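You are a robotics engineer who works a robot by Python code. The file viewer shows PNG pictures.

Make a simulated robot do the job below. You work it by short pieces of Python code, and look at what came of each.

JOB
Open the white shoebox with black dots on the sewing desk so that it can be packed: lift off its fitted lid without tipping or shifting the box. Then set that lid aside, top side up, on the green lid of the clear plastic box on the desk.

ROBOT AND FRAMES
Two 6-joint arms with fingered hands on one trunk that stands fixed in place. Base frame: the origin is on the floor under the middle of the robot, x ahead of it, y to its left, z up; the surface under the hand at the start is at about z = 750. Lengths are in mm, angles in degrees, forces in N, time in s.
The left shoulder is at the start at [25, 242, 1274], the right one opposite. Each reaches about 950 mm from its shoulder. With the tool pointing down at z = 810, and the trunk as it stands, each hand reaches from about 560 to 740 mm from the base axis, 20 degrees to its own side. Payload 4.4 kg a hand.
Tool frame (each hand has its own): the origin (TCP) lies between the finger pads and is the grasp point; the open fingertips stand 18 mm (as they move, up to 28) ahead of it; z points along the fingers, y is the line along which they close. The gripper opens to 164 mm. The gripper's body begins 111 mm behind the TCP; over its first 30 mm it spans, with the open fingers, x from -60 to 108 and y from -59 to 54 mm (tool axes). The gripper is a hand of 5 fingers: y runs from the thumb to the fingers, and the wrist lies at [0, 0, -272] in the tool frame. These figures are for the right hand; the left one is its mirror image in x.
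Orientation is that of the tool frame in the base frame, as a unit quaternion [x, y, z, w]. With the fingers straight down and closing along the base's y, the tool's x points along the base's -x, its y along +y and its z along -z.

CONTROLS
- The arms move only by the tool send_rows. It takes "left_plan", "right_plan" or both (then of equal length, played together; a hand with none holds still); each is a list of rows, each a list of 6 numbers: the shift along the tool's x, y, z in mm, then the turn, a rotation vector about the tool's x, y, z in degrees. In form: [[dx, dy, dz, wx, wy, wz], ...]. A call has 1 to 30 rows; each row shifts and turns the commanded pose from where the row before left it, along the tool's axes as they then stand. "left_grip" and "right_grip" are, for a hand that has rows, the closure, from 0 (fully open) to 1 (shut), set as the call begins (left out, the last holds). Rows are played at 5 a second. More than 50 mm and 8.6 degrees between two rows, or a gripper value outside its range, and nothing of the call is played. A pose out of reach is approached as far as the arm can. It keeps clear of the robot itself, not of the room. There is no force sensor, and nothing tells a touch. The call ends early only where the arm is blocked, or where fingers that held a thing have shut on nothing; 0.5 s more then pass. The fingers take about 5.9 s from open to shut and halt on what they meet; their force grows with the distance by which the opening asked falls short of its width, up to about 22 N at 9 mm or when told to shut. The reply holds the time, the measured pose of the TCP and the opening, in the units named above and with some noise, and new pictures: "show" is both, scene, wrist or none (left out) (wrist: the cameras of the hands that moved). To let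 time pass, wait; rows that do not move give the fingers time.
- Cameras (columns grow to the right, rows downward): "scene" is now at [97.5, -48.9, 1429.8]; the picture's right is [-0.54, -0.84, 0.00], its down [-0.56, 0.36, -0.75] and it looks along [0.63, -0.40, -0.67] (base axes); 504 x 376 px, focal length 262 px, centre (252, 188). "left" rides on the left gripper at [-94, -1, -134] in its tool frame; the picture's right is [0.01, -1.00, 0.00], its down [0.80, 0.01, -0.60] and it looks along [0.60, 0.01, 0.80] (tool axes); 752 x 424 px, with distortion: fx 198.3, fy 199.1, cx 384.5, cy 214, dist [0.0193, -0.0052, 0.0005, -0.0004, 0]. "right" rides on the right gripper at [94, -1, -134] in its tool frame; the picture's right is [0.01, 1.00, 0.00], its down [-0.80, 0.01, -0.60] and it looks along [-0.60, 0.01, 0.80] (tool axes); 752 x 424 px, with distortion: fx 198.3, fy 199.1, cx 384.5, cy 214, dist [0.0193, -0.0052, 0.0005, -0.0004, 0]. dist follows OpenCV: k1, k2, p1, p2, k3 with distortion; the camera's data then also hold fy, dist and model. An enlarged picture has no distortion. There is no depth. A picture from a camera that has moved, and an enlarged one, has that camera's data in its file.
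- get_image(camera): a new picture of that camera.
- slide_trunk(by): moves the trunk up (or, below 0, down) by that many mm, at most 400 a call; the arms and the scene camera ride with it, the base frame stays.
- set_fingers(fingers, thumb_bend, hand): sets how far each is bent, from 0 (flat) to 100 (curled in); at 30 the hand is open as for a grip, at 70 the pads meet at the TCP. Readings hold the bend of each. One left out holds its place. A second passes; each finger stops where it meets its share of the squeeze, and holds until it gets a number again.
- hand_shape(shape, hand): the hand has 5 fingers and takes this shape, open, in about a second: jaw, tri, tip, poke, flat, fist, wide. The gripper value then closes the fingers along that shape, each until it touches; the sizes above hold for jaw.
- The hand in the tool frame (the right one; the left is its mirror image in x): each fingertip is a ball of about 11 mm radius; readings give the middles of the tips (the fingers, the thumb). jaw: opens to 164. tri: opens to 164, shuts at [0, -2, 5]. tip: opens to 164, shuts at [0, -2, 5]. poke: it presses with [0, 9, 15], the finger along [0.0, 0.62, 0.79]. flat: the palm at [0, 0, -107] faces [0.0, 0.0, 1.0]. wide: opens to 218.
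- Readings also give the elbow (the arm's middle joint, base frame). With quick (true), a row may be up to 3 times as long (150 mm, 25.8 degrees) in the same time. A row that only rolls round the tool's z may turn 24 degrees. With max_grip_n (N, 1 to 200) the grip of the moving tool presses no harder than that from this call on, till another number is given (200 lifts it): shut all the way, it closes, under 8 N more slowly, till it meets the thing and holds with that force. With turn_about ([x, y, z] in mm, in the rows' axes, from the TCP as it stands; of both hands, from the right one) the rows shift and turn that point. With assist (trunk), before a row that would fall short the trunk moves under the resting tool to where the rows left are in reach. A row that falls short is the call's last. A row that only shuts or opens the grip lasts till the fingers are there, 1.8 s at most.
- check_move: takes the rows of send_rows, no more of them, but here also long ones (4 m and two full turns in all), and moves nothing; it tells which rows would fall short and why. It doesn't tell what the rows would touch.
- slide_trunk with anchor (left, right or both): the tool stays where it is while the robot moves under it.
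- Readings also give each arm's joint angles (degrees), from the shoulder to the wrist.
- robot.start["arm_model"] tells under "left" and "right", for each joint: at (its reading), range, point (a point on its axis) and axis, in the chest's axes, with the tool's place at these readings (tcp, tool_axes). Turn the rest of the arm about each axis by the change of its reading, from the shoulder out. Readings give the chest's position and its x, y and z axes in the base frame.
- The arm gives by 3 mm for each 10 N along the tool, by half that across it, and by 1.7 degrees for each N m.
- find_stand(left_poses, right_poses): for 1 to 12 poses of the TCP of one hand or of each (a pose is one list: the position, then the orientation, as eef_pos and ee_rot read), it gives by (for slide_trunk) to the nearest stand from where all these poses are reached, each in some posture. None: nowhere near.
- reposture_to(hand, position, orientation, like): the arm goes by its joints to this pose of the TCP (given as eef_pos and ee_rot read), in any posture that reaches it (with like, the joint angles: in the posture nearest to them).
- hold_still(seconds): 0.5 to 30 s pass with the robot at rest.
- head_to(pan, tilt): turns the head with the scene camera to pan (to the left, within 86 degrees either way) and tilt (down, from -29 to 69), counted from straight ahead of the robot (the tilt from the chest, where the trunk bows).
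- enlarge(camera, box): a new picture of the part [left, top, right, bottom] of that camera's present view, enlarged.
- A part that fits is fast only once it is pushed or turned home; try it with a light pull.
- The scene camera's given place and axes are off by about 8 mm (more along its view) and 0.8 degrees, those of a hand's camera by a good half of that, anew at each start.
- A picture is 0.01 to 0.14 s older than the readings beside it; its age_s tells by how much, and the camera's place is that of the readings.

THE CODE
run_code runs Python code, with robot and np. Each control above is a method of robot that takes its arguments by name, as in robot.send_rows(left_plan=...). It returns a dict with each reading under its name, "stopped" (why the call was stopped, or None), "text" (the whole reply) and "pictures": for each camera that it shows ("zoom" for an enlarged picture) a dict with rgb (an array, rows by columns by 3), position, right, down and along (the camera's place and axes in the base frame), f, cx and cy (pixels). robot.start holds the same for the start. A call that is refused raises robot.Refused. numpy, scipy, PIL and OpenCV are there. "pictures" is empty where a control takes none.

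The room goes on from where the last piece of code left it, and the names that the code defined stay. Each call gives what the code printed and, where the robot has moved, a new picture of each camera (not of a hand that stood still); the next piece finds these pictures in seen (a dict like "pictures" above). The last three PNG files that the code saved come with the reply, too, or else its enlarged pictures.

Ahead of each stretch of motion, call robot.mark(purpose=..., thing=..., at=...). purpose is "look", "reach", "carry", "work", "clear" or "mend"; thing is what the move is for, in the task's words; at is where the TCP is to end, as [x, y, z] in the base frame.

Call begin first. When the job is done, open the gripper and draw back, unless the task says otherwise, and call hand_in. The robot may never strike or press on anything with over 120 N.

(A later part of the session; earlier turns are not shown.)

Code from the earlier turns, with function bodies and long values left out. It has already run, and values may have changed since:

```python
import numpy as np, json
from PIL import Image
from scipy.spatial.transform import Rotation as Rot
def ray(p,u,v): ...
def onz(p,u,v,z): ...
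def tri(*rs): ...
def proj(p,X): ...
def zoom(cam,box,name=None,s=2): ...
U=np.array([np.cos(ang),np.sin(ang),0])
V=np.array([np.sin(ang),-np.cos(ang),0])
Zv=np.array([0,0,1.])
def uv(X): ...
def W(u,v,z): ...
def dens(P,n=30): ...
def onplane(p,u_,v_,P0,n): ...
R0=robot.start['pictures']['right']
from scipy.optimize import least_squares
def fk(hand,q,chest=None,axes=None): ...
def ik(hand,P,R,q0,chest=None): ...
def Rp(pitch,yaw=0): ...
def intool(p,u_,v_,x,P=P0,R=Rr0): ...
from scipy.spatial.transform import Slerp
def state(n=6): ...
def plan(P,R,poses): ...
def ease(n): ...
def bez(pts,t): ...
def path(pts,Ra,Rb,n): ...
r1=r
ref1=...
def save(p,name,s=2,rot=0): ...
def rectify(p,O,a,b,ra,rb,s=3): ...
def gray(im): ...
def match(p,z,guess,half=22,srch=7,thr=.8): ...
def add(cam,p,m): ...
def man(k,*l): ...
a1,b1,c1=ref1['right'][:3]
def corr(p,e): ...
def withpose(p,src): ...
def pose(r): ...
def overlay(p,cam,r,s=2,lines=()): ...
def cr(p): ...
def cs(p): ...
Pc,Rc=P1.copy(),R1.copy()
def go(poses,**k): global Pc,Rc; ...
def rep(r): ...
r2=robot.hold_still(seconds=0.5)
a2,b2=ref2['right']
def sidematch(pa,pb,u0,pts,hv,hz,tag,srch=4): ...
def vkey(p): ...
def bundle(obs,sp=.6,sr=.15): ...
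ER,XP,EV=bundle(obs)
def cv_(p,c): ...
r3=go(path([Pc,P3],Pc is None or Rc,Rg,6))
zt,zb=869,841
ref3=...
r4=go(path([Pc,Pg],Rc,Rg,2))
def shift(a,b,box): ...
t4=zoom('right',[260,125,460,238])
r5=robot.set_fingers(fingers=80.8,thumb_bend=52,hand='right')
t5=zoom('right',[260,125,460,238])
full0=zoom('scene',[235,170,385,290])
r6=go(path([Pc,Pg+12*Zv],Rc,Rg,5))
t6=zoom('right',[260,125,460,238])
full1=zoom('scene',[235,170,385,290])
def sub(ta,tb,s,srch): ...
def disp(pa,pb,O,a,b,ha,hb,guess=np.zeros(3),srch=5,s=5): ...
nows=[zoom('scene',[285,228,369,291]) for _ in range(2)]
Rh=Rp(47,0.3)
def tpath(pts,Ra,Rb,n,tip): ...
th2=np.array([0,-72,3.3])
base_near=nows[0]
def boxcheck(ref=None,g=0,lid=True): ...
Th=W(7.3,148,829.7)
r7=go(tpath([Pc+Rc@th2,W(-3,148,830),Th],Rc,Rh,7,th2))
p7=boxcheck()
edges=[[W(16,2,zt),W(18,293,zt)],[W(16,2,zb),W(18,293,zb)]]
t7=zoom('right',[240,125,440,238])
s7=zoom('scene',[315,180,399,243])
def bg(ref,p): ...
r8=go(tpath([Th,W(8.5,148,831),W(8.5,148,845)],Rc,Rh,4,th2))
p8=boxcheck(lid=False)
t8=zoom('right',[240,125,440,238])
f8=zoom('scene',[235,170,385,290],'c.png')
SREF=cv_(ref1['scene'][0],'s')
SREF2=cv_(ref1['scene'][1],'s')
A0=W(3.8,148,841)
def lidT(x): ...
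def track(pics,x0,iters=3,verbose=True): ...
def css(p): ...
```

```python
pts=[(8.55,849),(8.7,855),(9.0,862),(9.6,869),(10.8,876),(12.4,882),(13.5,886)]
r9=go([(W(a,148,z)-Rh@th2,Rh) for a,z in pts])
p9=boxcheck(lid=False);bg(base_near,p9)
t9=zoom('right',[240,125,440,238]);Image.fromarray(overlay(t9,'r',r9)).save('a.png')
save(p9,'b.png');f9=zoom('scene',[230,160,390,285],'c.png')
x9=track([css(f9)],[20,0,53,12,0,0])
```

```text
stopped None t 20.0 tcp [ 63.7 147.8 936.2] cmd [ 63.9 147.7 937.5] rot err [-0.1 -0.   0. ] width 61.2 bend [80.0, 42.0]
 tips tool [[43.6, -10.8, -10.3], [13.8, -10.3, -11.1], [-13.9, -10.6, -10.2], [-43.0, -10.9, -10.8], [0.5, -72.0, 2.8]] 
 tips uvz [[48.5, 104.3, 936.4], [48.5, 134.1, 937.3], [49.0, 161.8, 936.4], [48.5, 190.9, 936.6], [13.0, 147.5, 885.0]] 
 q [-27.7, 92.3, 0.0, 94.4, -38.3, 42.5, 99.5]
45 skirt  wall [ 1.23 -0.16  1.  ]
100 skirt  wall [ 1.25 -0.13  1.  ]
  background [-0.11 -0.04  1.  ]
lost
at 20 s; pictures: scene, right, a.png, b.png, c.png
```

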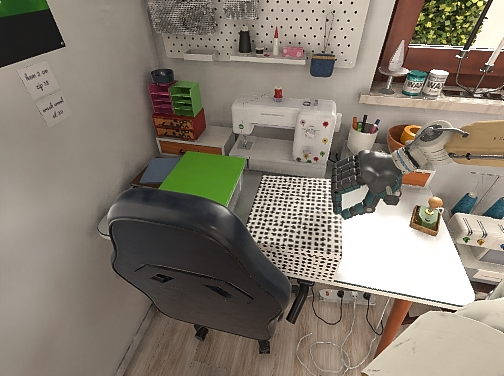

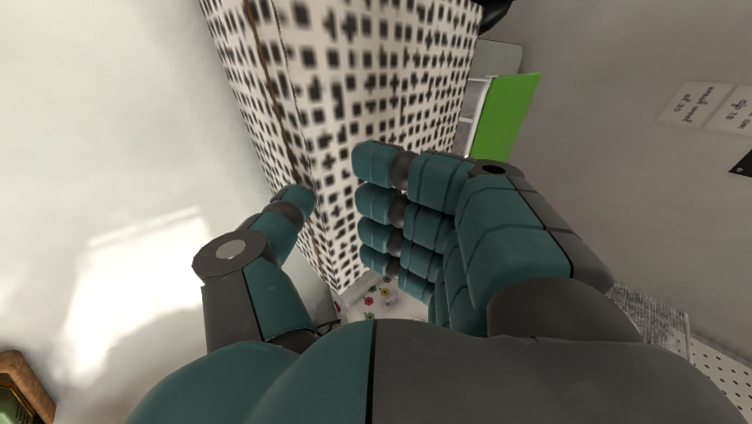

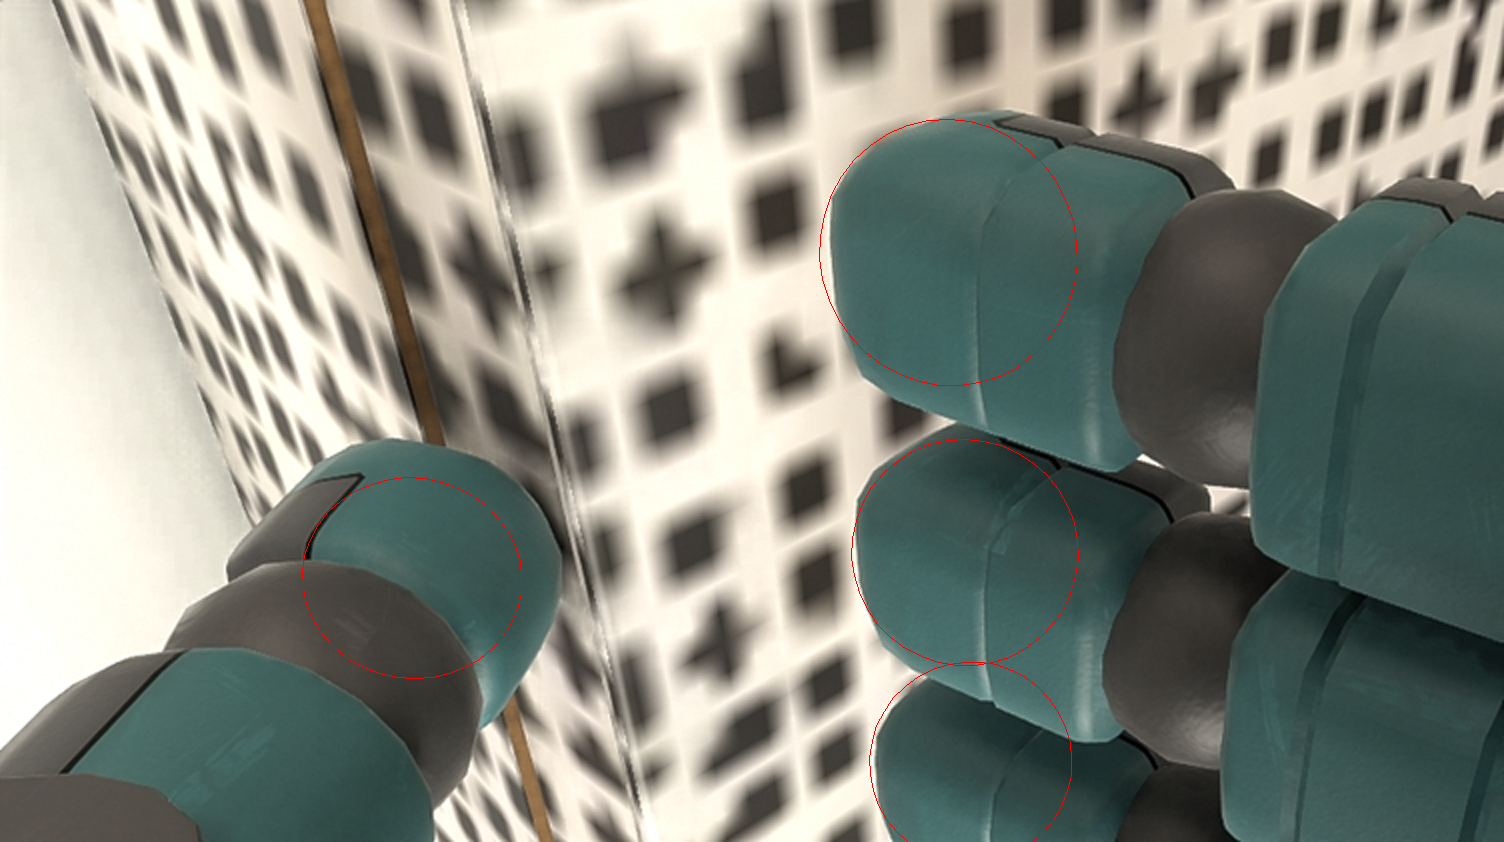

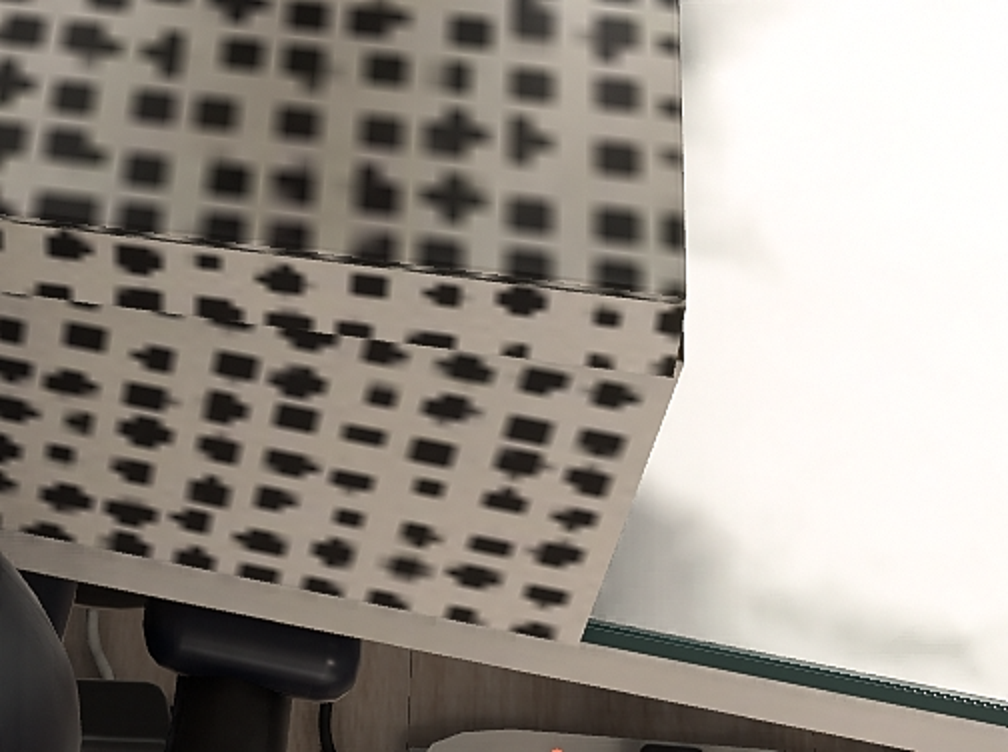

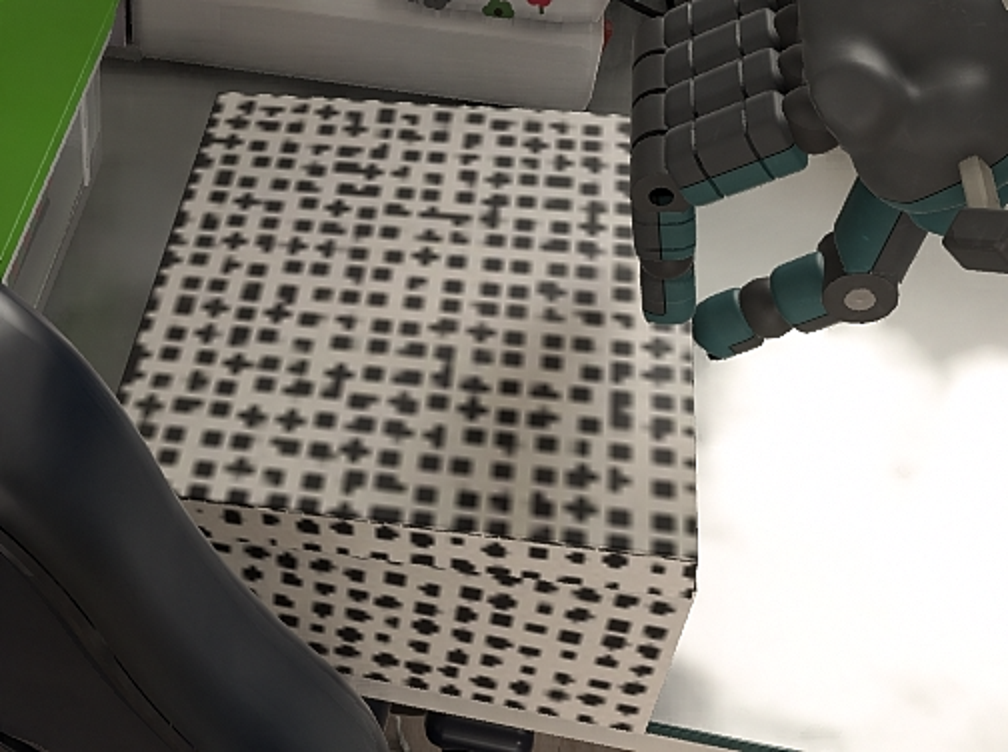

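```python
x9=track([css(f9)],[22,0,25,5.8,0,0])
Rs=Rp(41,0.3)
Au=3.8+x9[0]
robot.mark(purpose='work',thing='lid of the white shoebox with black dots',at=(W(84,148,884)-Rs@th2).round(1).tolist())
r10=go(tpath([Pc+Rc@th2,W(Au+2-12.6+10,148,884.5)],Rc,Rp(45,.3),4,th2))
p10=boxcheck(lid=False);bg(base_near,p10)
f10=zoom('scene',[230,160,390,285],'c.png')
x10=track([css(f10)],x9+[10,0,0,.2,0,0])
t10=zoom('right',[220,105,460,240]);Image.fromarray(overlay(t10,'r',r10)).save('a.png')
```

```text
lid A [ 25.87 147.56 864.81] tilt,roll,yaw [ 5.84 -0.03 -0.14] n [42] rms 0.04
stopped None t 21.1 tcp [ 73.6 147.2 937.9] cmd [ 73.8 147.7 937.7] rot err [0.2 0.1 0.2] width 60.8 bend [80.0, 42.0]
 tips tool [[43.6, -10.8, -10.3], [13.8, -10.3, -11.1], [-13.9, -10.6, -10.2], [-43.0, -10.9, -10.8], [0.5, -72.0, 2.8]] 
 tips uvz [[58.5, 103.7, 937.7], [58.4, 133.5, 938.6], [59.0, 161.2, 937.6], [58.5, 190.3, 937.8], [24.5, 146.8, 885.2]] 
 q [-25.5, 89.8, 0.0, 94.3, -40.3, 43.4, 100.7]
45 skirt  wall [ 1.23 -0.15  1.  ]
100 skirt  wall [ 1.26 -0.12  1.  ]
  background [-0.11 -0.03  1.  ]
lid A [ 37.38 147.23 864.94] tilt,roll,yaw [ 6.14 -0.04 -0.27] n [41] rms 0.04
at 21 s; pictures: scene, right, c.png, a.png
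```

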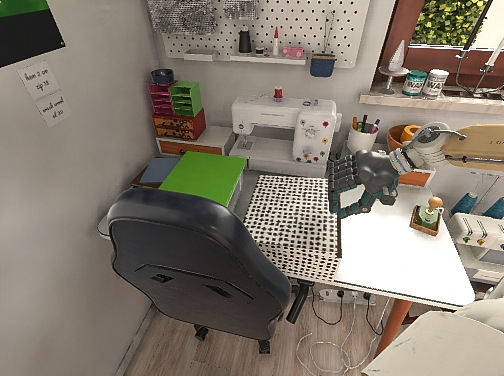

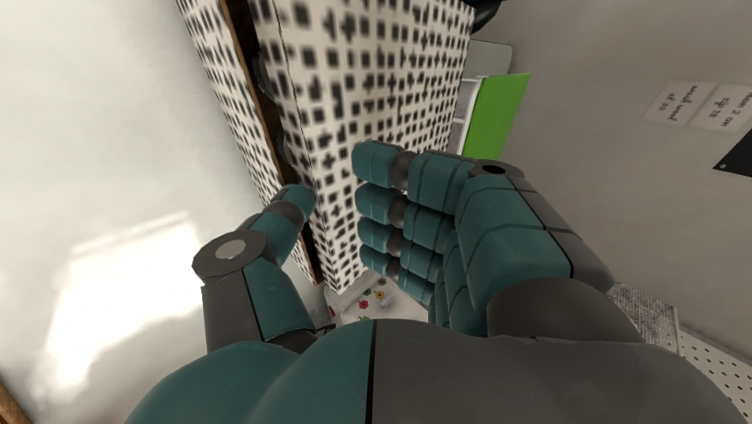

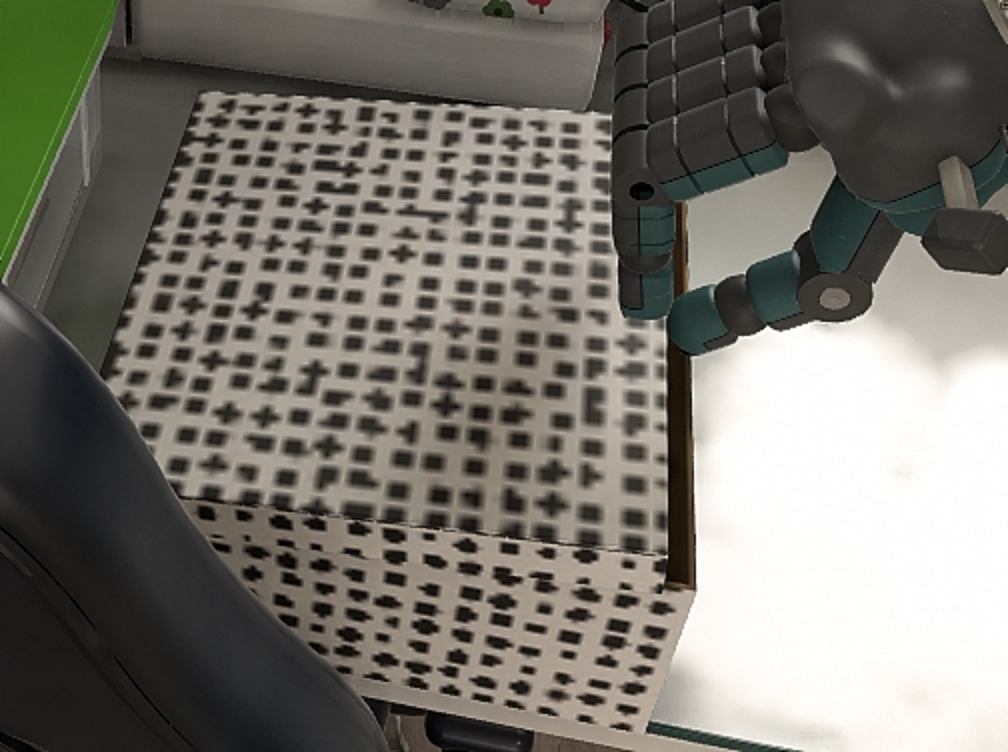

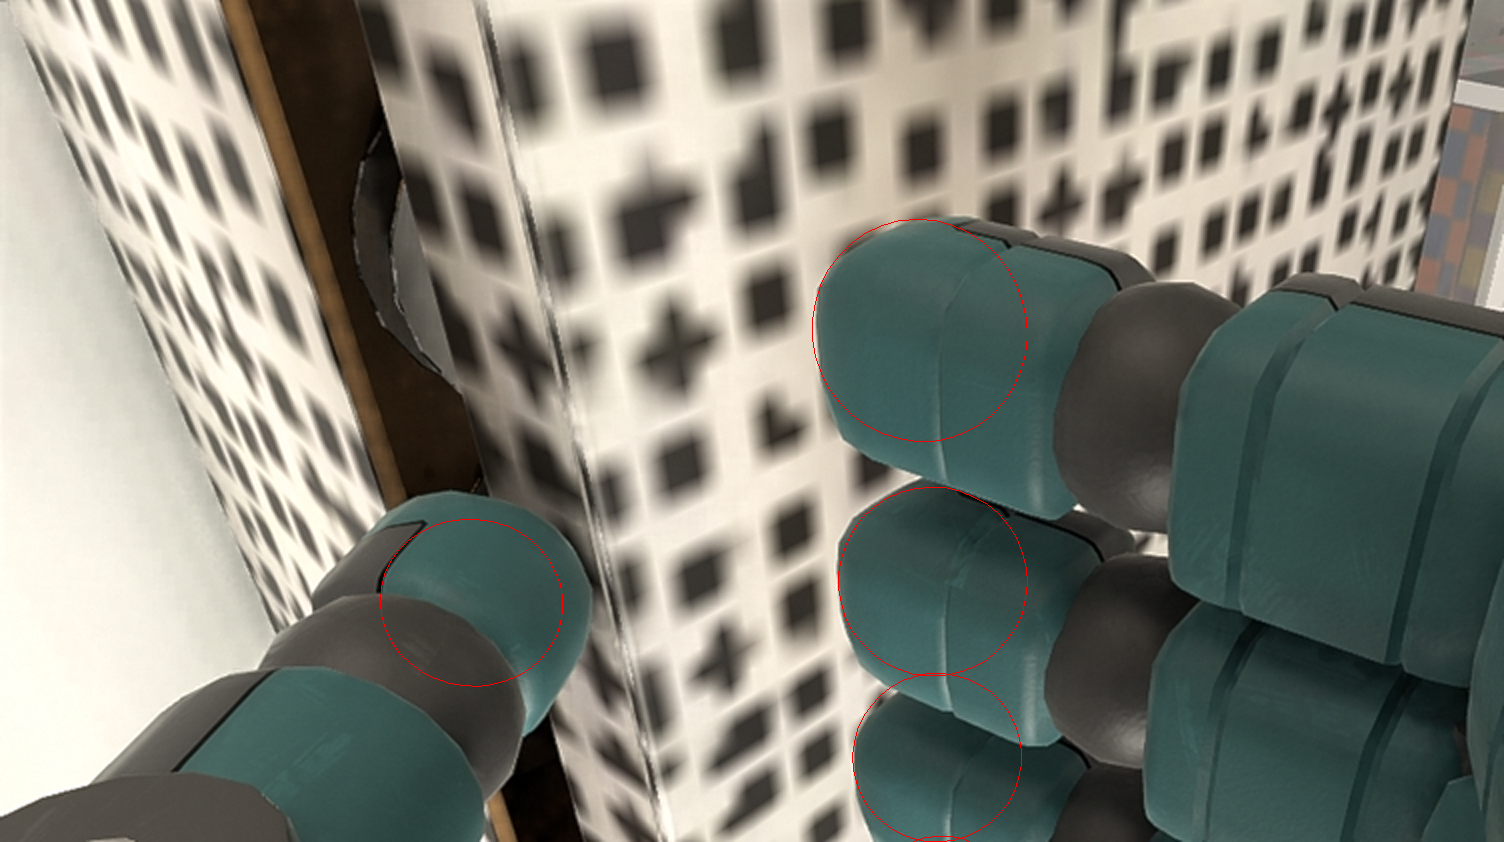

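```python
r11=go(tpath([Pc+Rc@th2,W(83.5,148,883)],Rc,Rs,8,th2))
p11=boxcheck(lid=False);bg(base_near,p11)
f11=zoom('scene',[205,160,375,287],'c.png')
x11=track([css(f11)],x10+[57.6,0,0,1.9,0,0])
t11=zoom('right',[170,60,490,240]);Image.fromarray(overlay(t11,'r',r11)).save('a.png')
s11=zoom('scene',[280,175,390,260],'b.png')
```

```text
stopped None t 23.3 tcp [128.3 145.8 939. ] cmd [128.2 147.8 939.5] rot err [-0.1  0.2 -0.2] width 60.7 bend [80.0, 42.0]
 tips tool [[43.6, -10.8, -10.3], [13.8, -10.3, -11.1], [-13.9, -10.6, -10.2], [-43.0, -10.9, -10.8], [0.5, -72.0, 2.8]] 
 tips uvz [[113.1, 102.3, 937.6], [113.1, 132.1, 938.5], [113.8, 159.8, 937.7], [113.4, 188.9, 937.8], [83.3, 145.7, 882.8]] 
 q [-15.4, 79.5, 0.0, 95.4, -54.8, 46.3, 111.4]
45 skirt  wall [ 1.33 -0.14  0.99]
100 skirt  wall [ 1.25 -0.1   1.  ]
  background [-0.17 -0.03  1.  ]
lid A [ 95.66 147.32 864.8 ] tilt,roll,yaw [ 8.16 -0.06 -0.14] n [36] rms 0.08
at 23 s; pictures: scene, right, c.png, a.png, b.png
```

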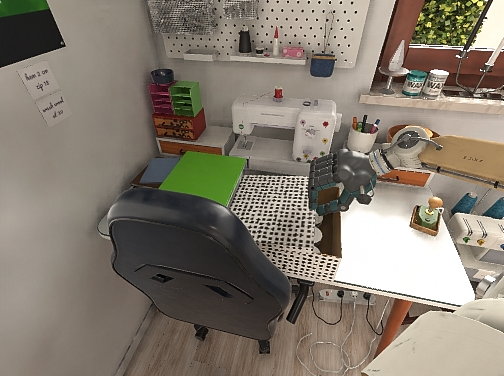

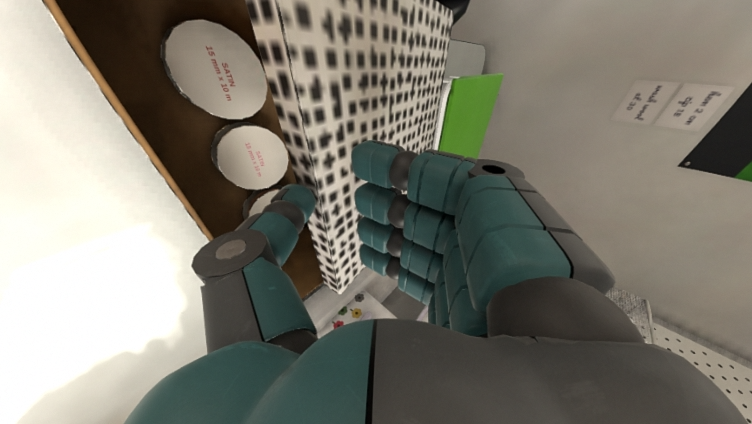

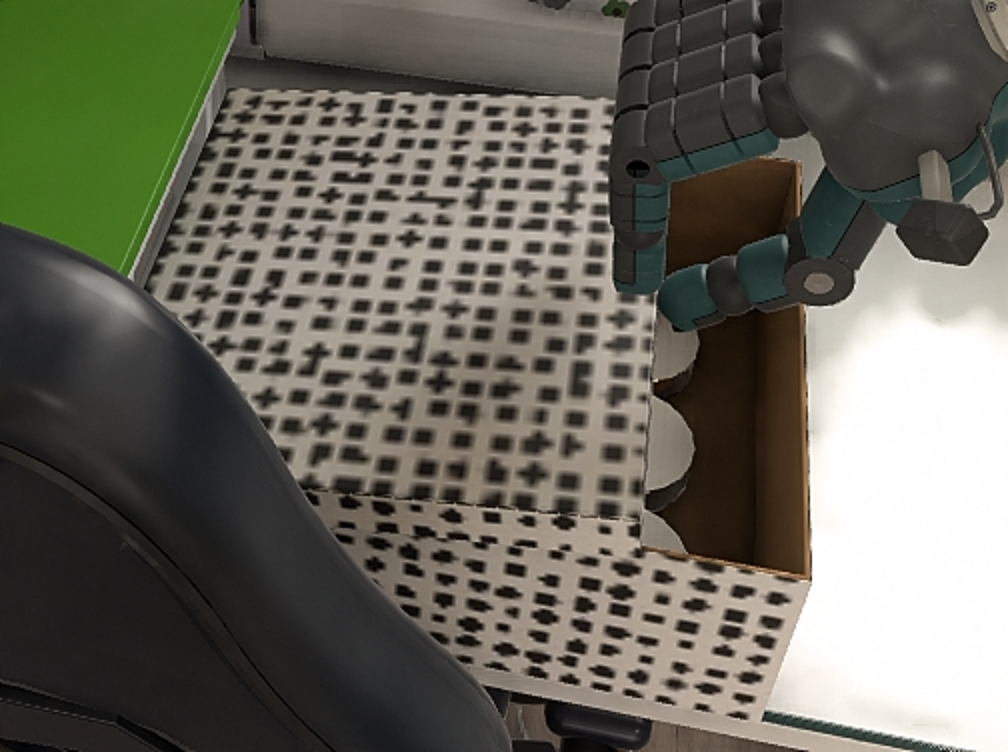

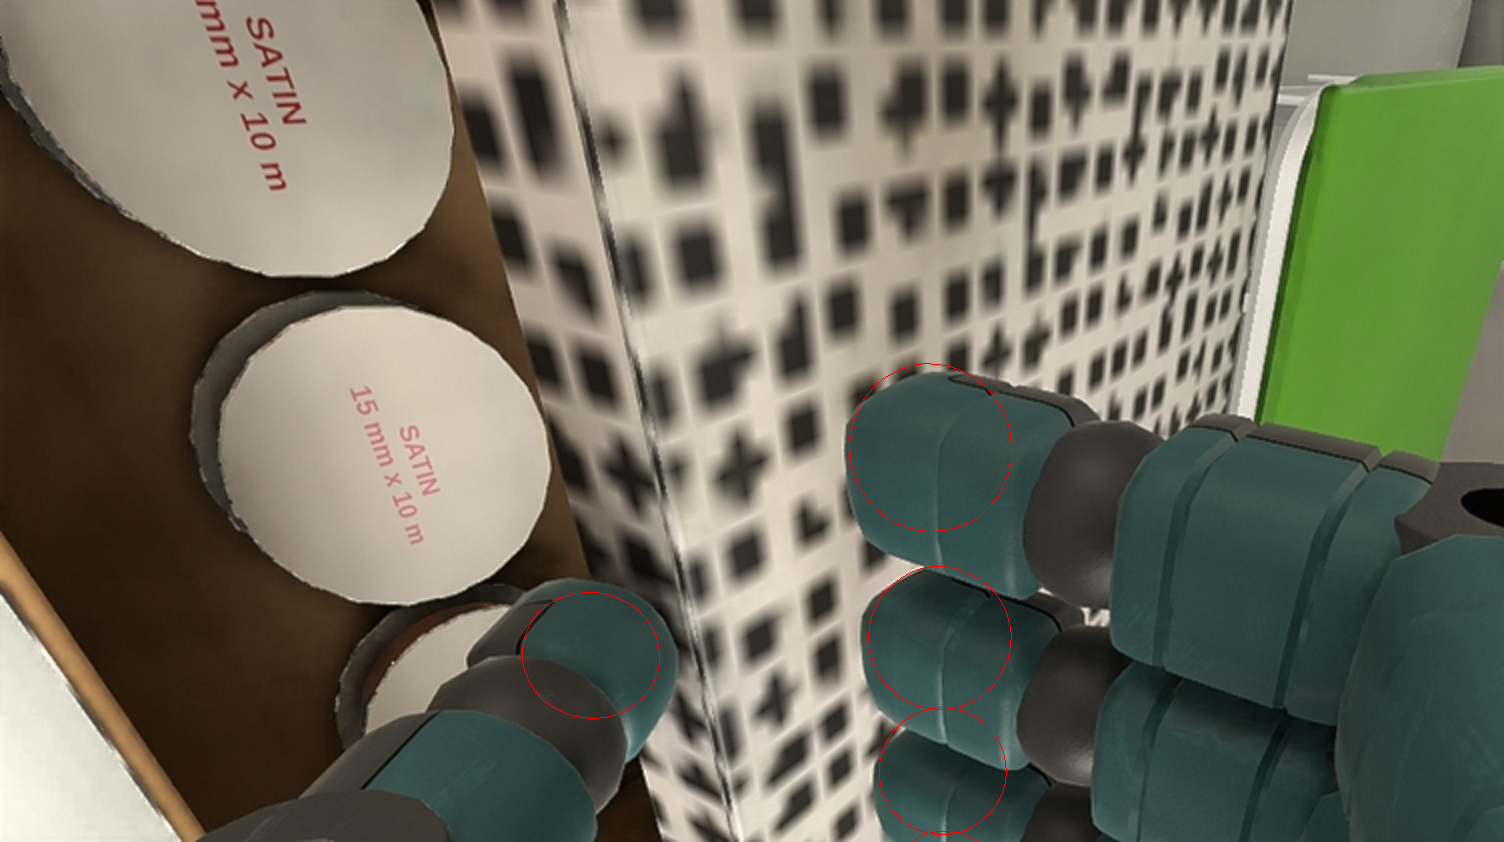

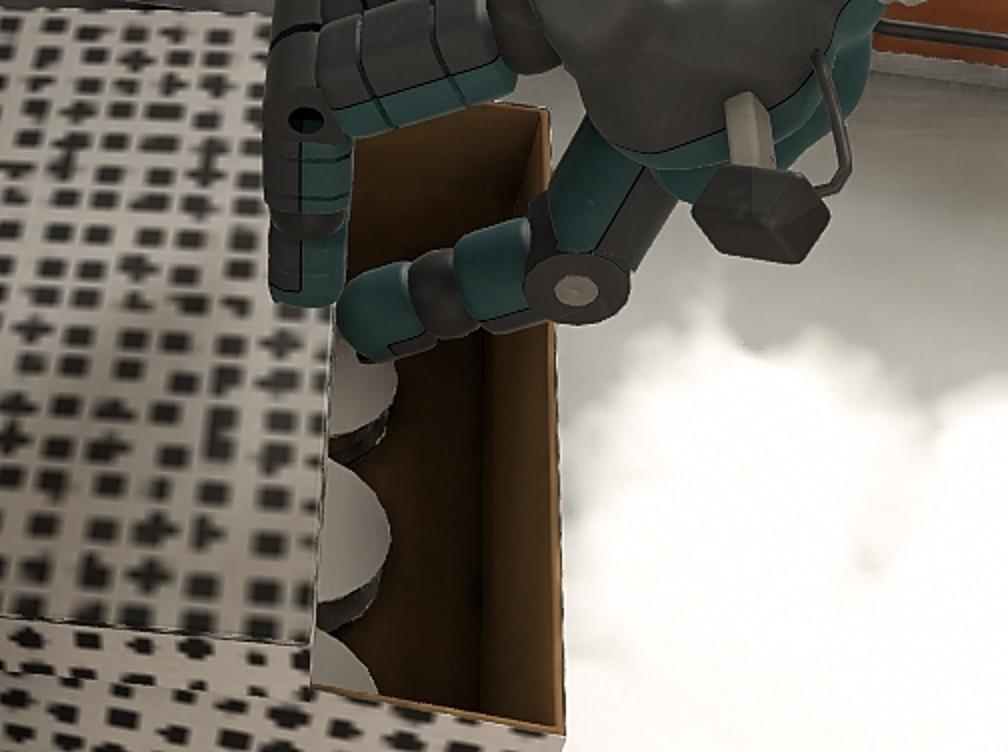

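```python
print('spool',tri(ray(css(s11),390/2,535/2),ray(cr(t11),220/2,470/2))[0][2])
robot.mark(purpose='reach',thing='lid of the white shoebox with black dots',at=W(128,148,903).round(1).tolist())
r=robot.set_fingers(fingers=82,thumb_bend=44.5,hand='right');rep(r)
f=zoom('scene',[205,160,375,287]);x12=track([css(f)],x11+[3,0,0,0,0,0])
th3=np.array([0,r['right_fingertips'][4][1],3.3]);fg3=np.mean(r['right_fingertips'][:4],0);fg3[0]=0
def lidframe(x):
    R,t=lidT(x);return R@A0+t+(-.4*U+.2*Zv),R@U,R@V,R@Zv
Aw,e1,e2,nn=lidframe(np.r_[x12[0],x11[1:3],x11[3]+.05*(x12[0]-x11[0]),0,0])
Rq=Rp(42.3,0.3);Pq=Aw+7.0*e1+39.3*nn-Rq@fg3
print('fg',fg3,'thumb',uv(Pq+Rq@th3),'finger',uv(Pq+Rq@fg3),'pip',uv(Pq+Rq@np.array([0,-79,-61.5])),'A',uv(Aw))
for y in(-66,-64,-62,-60,-58): d=Pq+Rq@np.array([0,y,3])-Aw;print(y,round(np.hypot(d@e1,d@nn),1),round(np.degrees(np.arctan2(-d@e1,-d@nn)),1))
```

```text
spool 788.2764823739012
stopped None t 24.2 tcp [128.5 145.9 939. ] cmd [128.2 147.8 939.5] rot err [-0.1  0.1 -0. ] width 55.6 bend [82.0, 45.0]
 tips tool [[42.4, -14.2, -15.1], [14.0, -14.3, -14.0], [-13.5, -14.0, -15.5], [-43.3, -14.7, -14.6], [-0.4, -67.0, 3.5]] 
 tips uvz [[107.5, 103.6, 938.2], [108.4, 132.0, 937.4], [107.7, 159.5, 938.5], [108.1, 189.3, 937.4], [87.3, 146.5, 886.1]] 
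 q [-15.4, 79.4, 0.0, 95.4, -54.7, 46.3, 111.4]
lid A [ 99.22 147.54 864.72] tilt,roll,yaw [ 8.32 -0.07 -0.12] n [36] rms 0.08
fg [  0.  -14.3 -14.8] thumb [ 89.4 147.4 851.7] finger [111.4 147.3 902.9] pip [ 33.4 147.7 886.4] A [ 98.8 147.3 865. ]
-66 15.3 27.8
-64 13.3 26.8
-62 11.3 25.6
-60 9.3 23.8
-58 7.4 21.0
at 24 s; pictures: scene, right, 112_zoom.png
```

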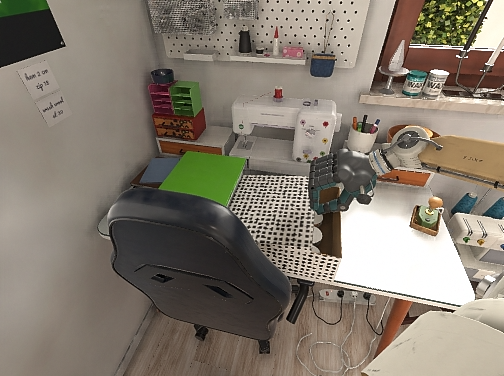

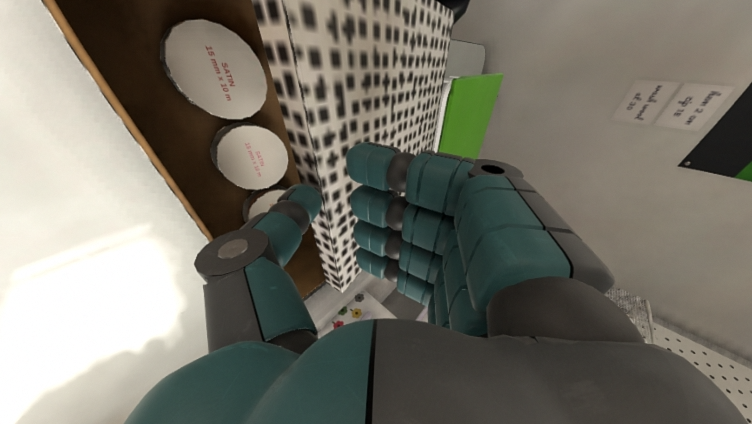

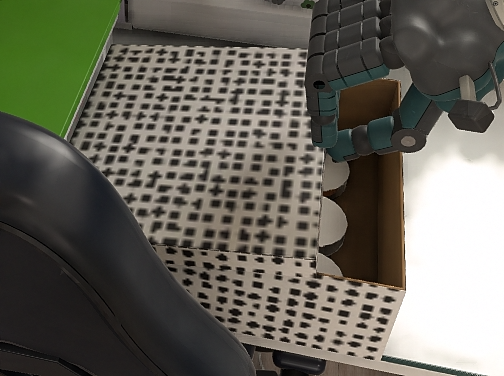

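```python
T0=uv(Pc+Rc@th3);print(T0)
pts=[(85.5,883.5),(83.8,877),(82.8,868.5),(83.5,860),(86.3,854.6),(89.4,852.3)]
sl=Slerp([0,1],Rot.from_matrix([Rc,Rq]))
r13=go([(W(a,148,z)-sl((i+1)/6).as_matrix()@th3,sl((i+1)/6).as_matrix()) for i,(a,z) in enumerate(pts)])
p13=boxcheck(lid=False)
f13=zoom('scene',[205,160,375,287],'c.png');x13=track([css(f13)],x12)
h13=zoom('right',[270,0,510,135]);xh=track([cr(h13)],x13)
t13=zoom('right',[240,125,440,238]);Image.fromarray(overlay(t13,'r',r13)).save('a.png')
P,R=pose(r13);print(R.T@(h13['position']-P))
```

```text
[ 86.8 148.  886.8]
stopped None t 25.8 tcp [131.7 145.7 905.2] cmd [132.1 147.8 904.1] rot err [0.1 0.1 0.1] width 55.6 bend [82.0, 44.0]
 tips tool [[42.4, -14.2, -15.1], [14.0, -14.3, -14.0], [-13.5, -14.0, -15.5], [-43.3, -14.7, -14.6], [-0.4, -67.0, 3.5]] 
 tips uvz [[110.8, 103.4, 905.0], [111.7, 131.8, 904.1], [110.9, 159.3, 905.3], [111.3, 189.1, 904.1], [89.1, 146.2, 853.4]] 
 q [-11.9, 72.0, 0.0, 93.5, -65.4, 49.9, 115.2]
45 skirt  wall [ 1.16 -0.14  0.99]
100 skirt  wall [ 1.08 -0.09  1.  ]
lid A [ 99.24 147.42 864.9 ] tilt,roll,yaw [ 8.33 -0.06 -0.13] n [34] rms 0.08
lid A [ 99.36 146.07 866.22] tilt,roll,yaw [ 8.2  -0.02 -0.25] n [10] rms 0.14
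[  94.8   -0.2 -133.2]
at 26 s; pictures: scene, right, c.png, a.png
```

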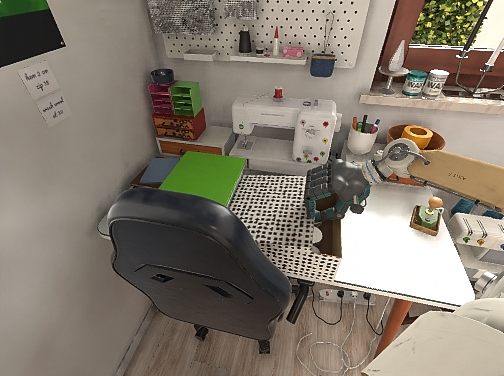

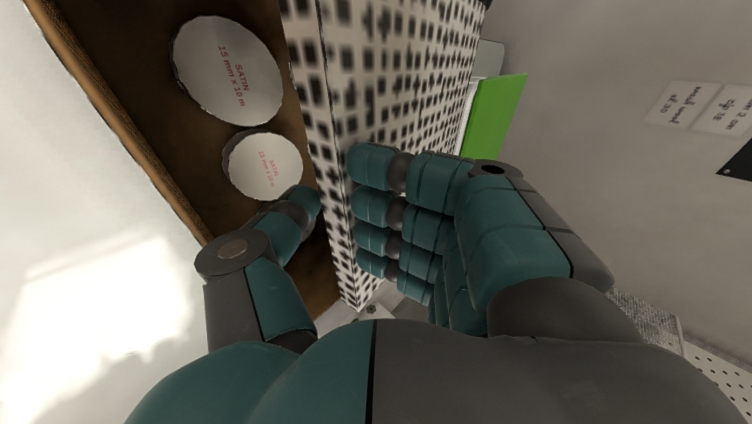

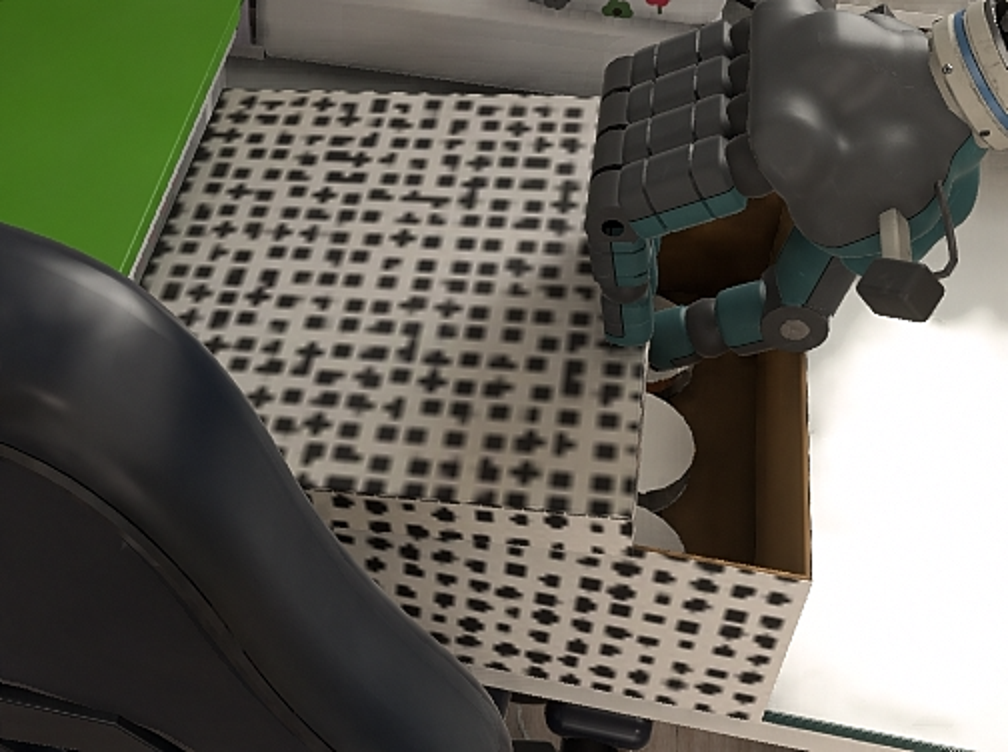

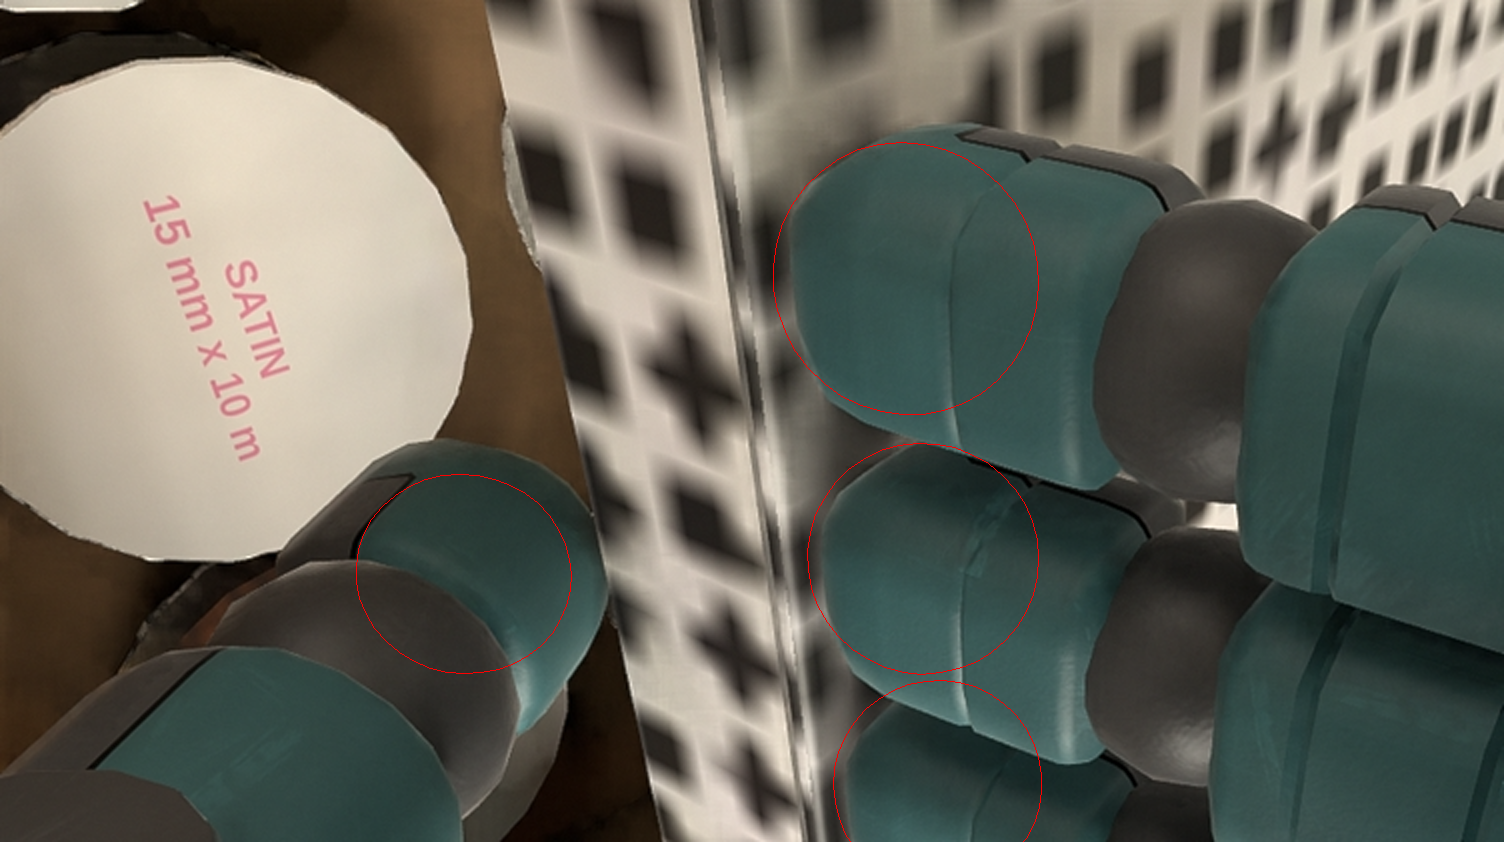

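```python
r14=robot.set_fingers(fingers=82.7,thumb_bend=51,hand='right');rep(r14)
def look(x0,r,box=[205,160,375,287],hand=True):
    global fS,tS,hS
    fS=zoom('scene',box,'c.png');x=track([css(fS)],x0)
    hS=zoom('right',[270,0,510,135]);xh=track([cr(hS)],x0 if x is None else x)
    tS=zoom('right',[240,125,440,238]);Image.fromarray(overlay(tS,'r',r)).save('a.png')
    P,R=pose(r)
    # lid relative to the hand camera (free of pose noise), put into the tool frame by a fixed mount
    if xh is not None:
        pc=cr(hS);Rw=np.stack([pc['right'],pc['down'],pc['along']],1);Rl,t=lidT(xh)
        Rt=RM@Rw.T@Rl;At=TM+RM@Rw.T@(Rl@A0+t-pc['position'])
        L=np.stack([Rt@U,Rt@V,Rt@Zv],0)
        print('tips in lid frame',np.round((np.array(r['right_fingertips'])-At)@L.T,1).tolist(),'pitch_rel',round(float(np.degrees(np.arctan2(-L[2,2],L[0,2]))),2),'A tool',At,'roll,yaw rel',np.degrees(L[[2,0],0]).round(2).tolist())
    return x if x is not None else xh
ms=[]
for r_,p in((robot.start,R0),(r1,a1),(r2,a2),(r3,ref3['right'][0]),(r4,t4),(r5,t5),(r6,t6),(r7,t7),(r8,t8),(r9,t9),(r10,t10),(r11,t11),(r13,t13)):
    P,R=pose(r_);pc=cr(p);ms.append((R.T@(pc['position']-P),R.T@np.stack([pc['right'],pc['down'],pc['along']],1)))
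TM=np.mean([m[0] for m in ms],0);RM=Rot.from_matrix([m[1] for m in ms]).mean().as_matrix();print(TM)
x14=look(x13,r14)
```

```text
stopped None t 26.9 tcp [131.7 145.7 905.1] cmd [132.1 147.8 904.1] rot err [ 0.2 -0.1  0.2] width 49.8 bend [81.0, 48.0]
 tips tool [[42.4, -11.7, -13.9], [15.4, -11.2, -13.6], [-13.9, -11.6, -14.6], [-42.9, -12.0, -13.7], [-0.4, -59.2, 2.6]] 
 tips uvz [[113.4, 103.3, 905.9], [114.0, 130.3, 906.0], [113.1, 159.6, 906.4], [113.6, 188.6, 905.5], [93.6, 146.1, 859.7]] 
 q [-12.0, 72.0, 0.0, 93.5, -65.3, 49.8, 115.0]
[  93.2   -1.1 -133. ]
lid A [103.16 147.37 867.15] tilt,roll,yaw [ 9.31 -0.11 -0.34] n [34] rms 0.08
lid A [103.65 145.24 867.87] tilt,roll,yaw [ 9.32 -0.04 -0.43] n [10] rms 0.08
tips in lid frame [[4.5, -41.9, 38.6], [5.3, -14.9, 38.9], [4.6, 14.4, 39.2], [5.4, 43.4, 38.4], [-7.2, 1.1, -10.1]] pitch_rel 33.09 A tool [  0.7 -46.8   3.1] roll,yaw rel [-0.09, -0.65]
at 27 s; pictures: scene, right, c.png, a.png
```

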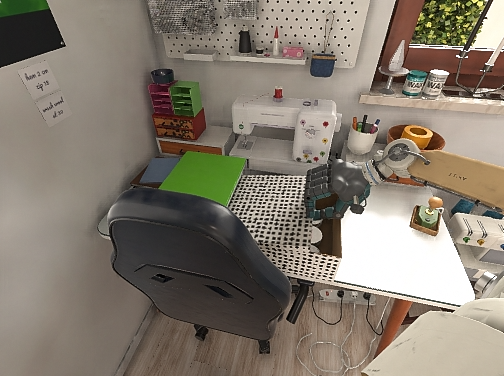

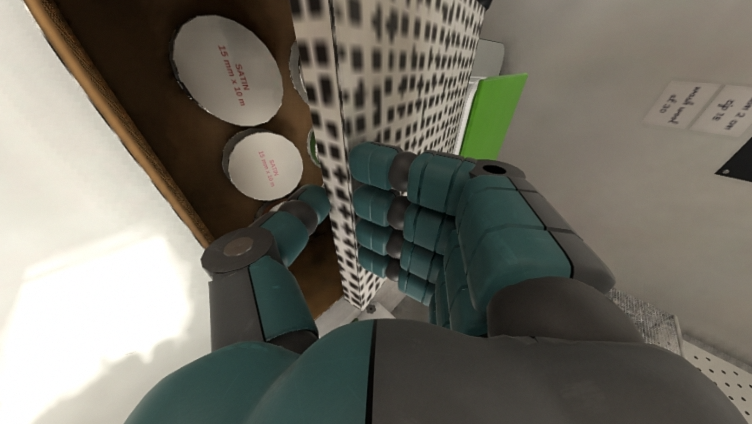

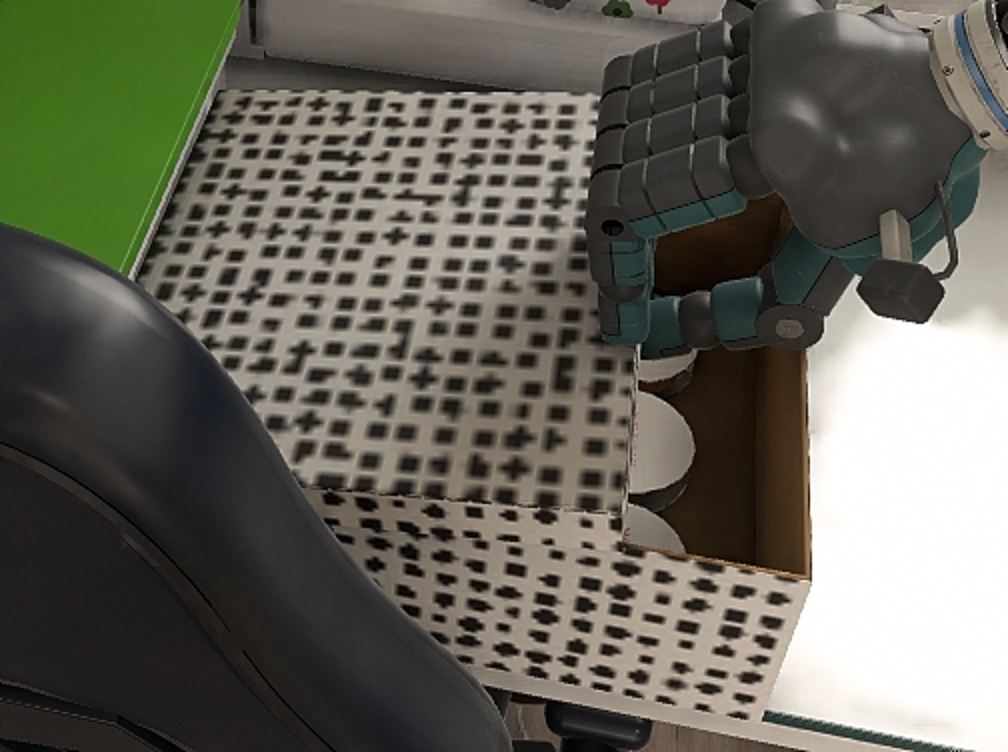

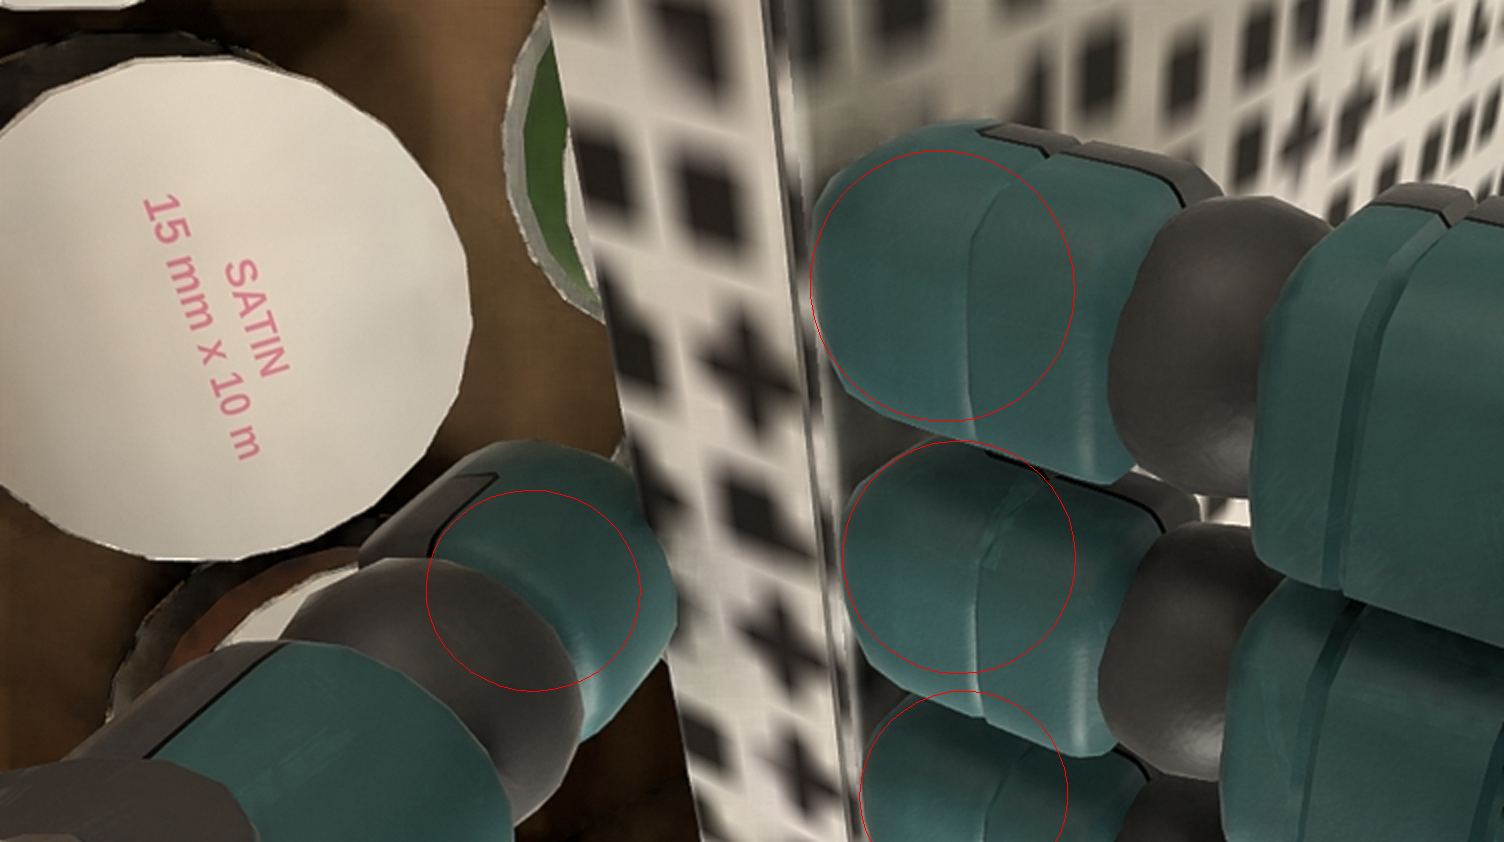

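```python
r15=robot.hold_still(seconds=0.7);rep(r15)
x15=look(x14,r15)
```

```text
stopped None t 27.6 tcp [131.6 145.6 905.1] cmd [132.1 147.8 904.1] rot err [ 0.2  0.  -0.1] width 50.4 bend [82.0, 48.0]
 tips tool [[43.0, -12.5, -14.2], [14.5, -13.5, -14.0], [-14.0, -13.4, -14.0], [-43.0, -12.9, -14.3], [-0.4, -59.2, 2.6]] 
 tips uvz [[112.4, 102.7, 905.4], [112.1, 131.2, 904.6], [112.3, 159.7, 904.7], [112.6, 188.7, 905.3], [93.6, 146.3, 859.7]] 
 q [-12.0, 72.0, 0.0, 93.5, -65.4, 49.9, 115.1]
lid A [101.86 147.34 866.57] tilt,roll,yaw [ 9.02 -0.09 -0.29] n [34] rms 0.08
lid A [102.48 145.29 867.  ] tilt,roll,yaw [ 8.99 -0.03 -0.38] n [10] rms 0.09
tips in lid frame [[4.9, -42.5, 39.0], [4.8, -14.0, 38.1], [5.2, 14.5, 38.2], [5.5, 43.5, 38.8], [-6.4, 1.1, -9.2]] pitch_rel 33.49 A tool [  0.6 -48.    2.9] roll,yaw rel [-0.09, -0.63]
at 28 s; pictures: scene, c.png, a.png
```

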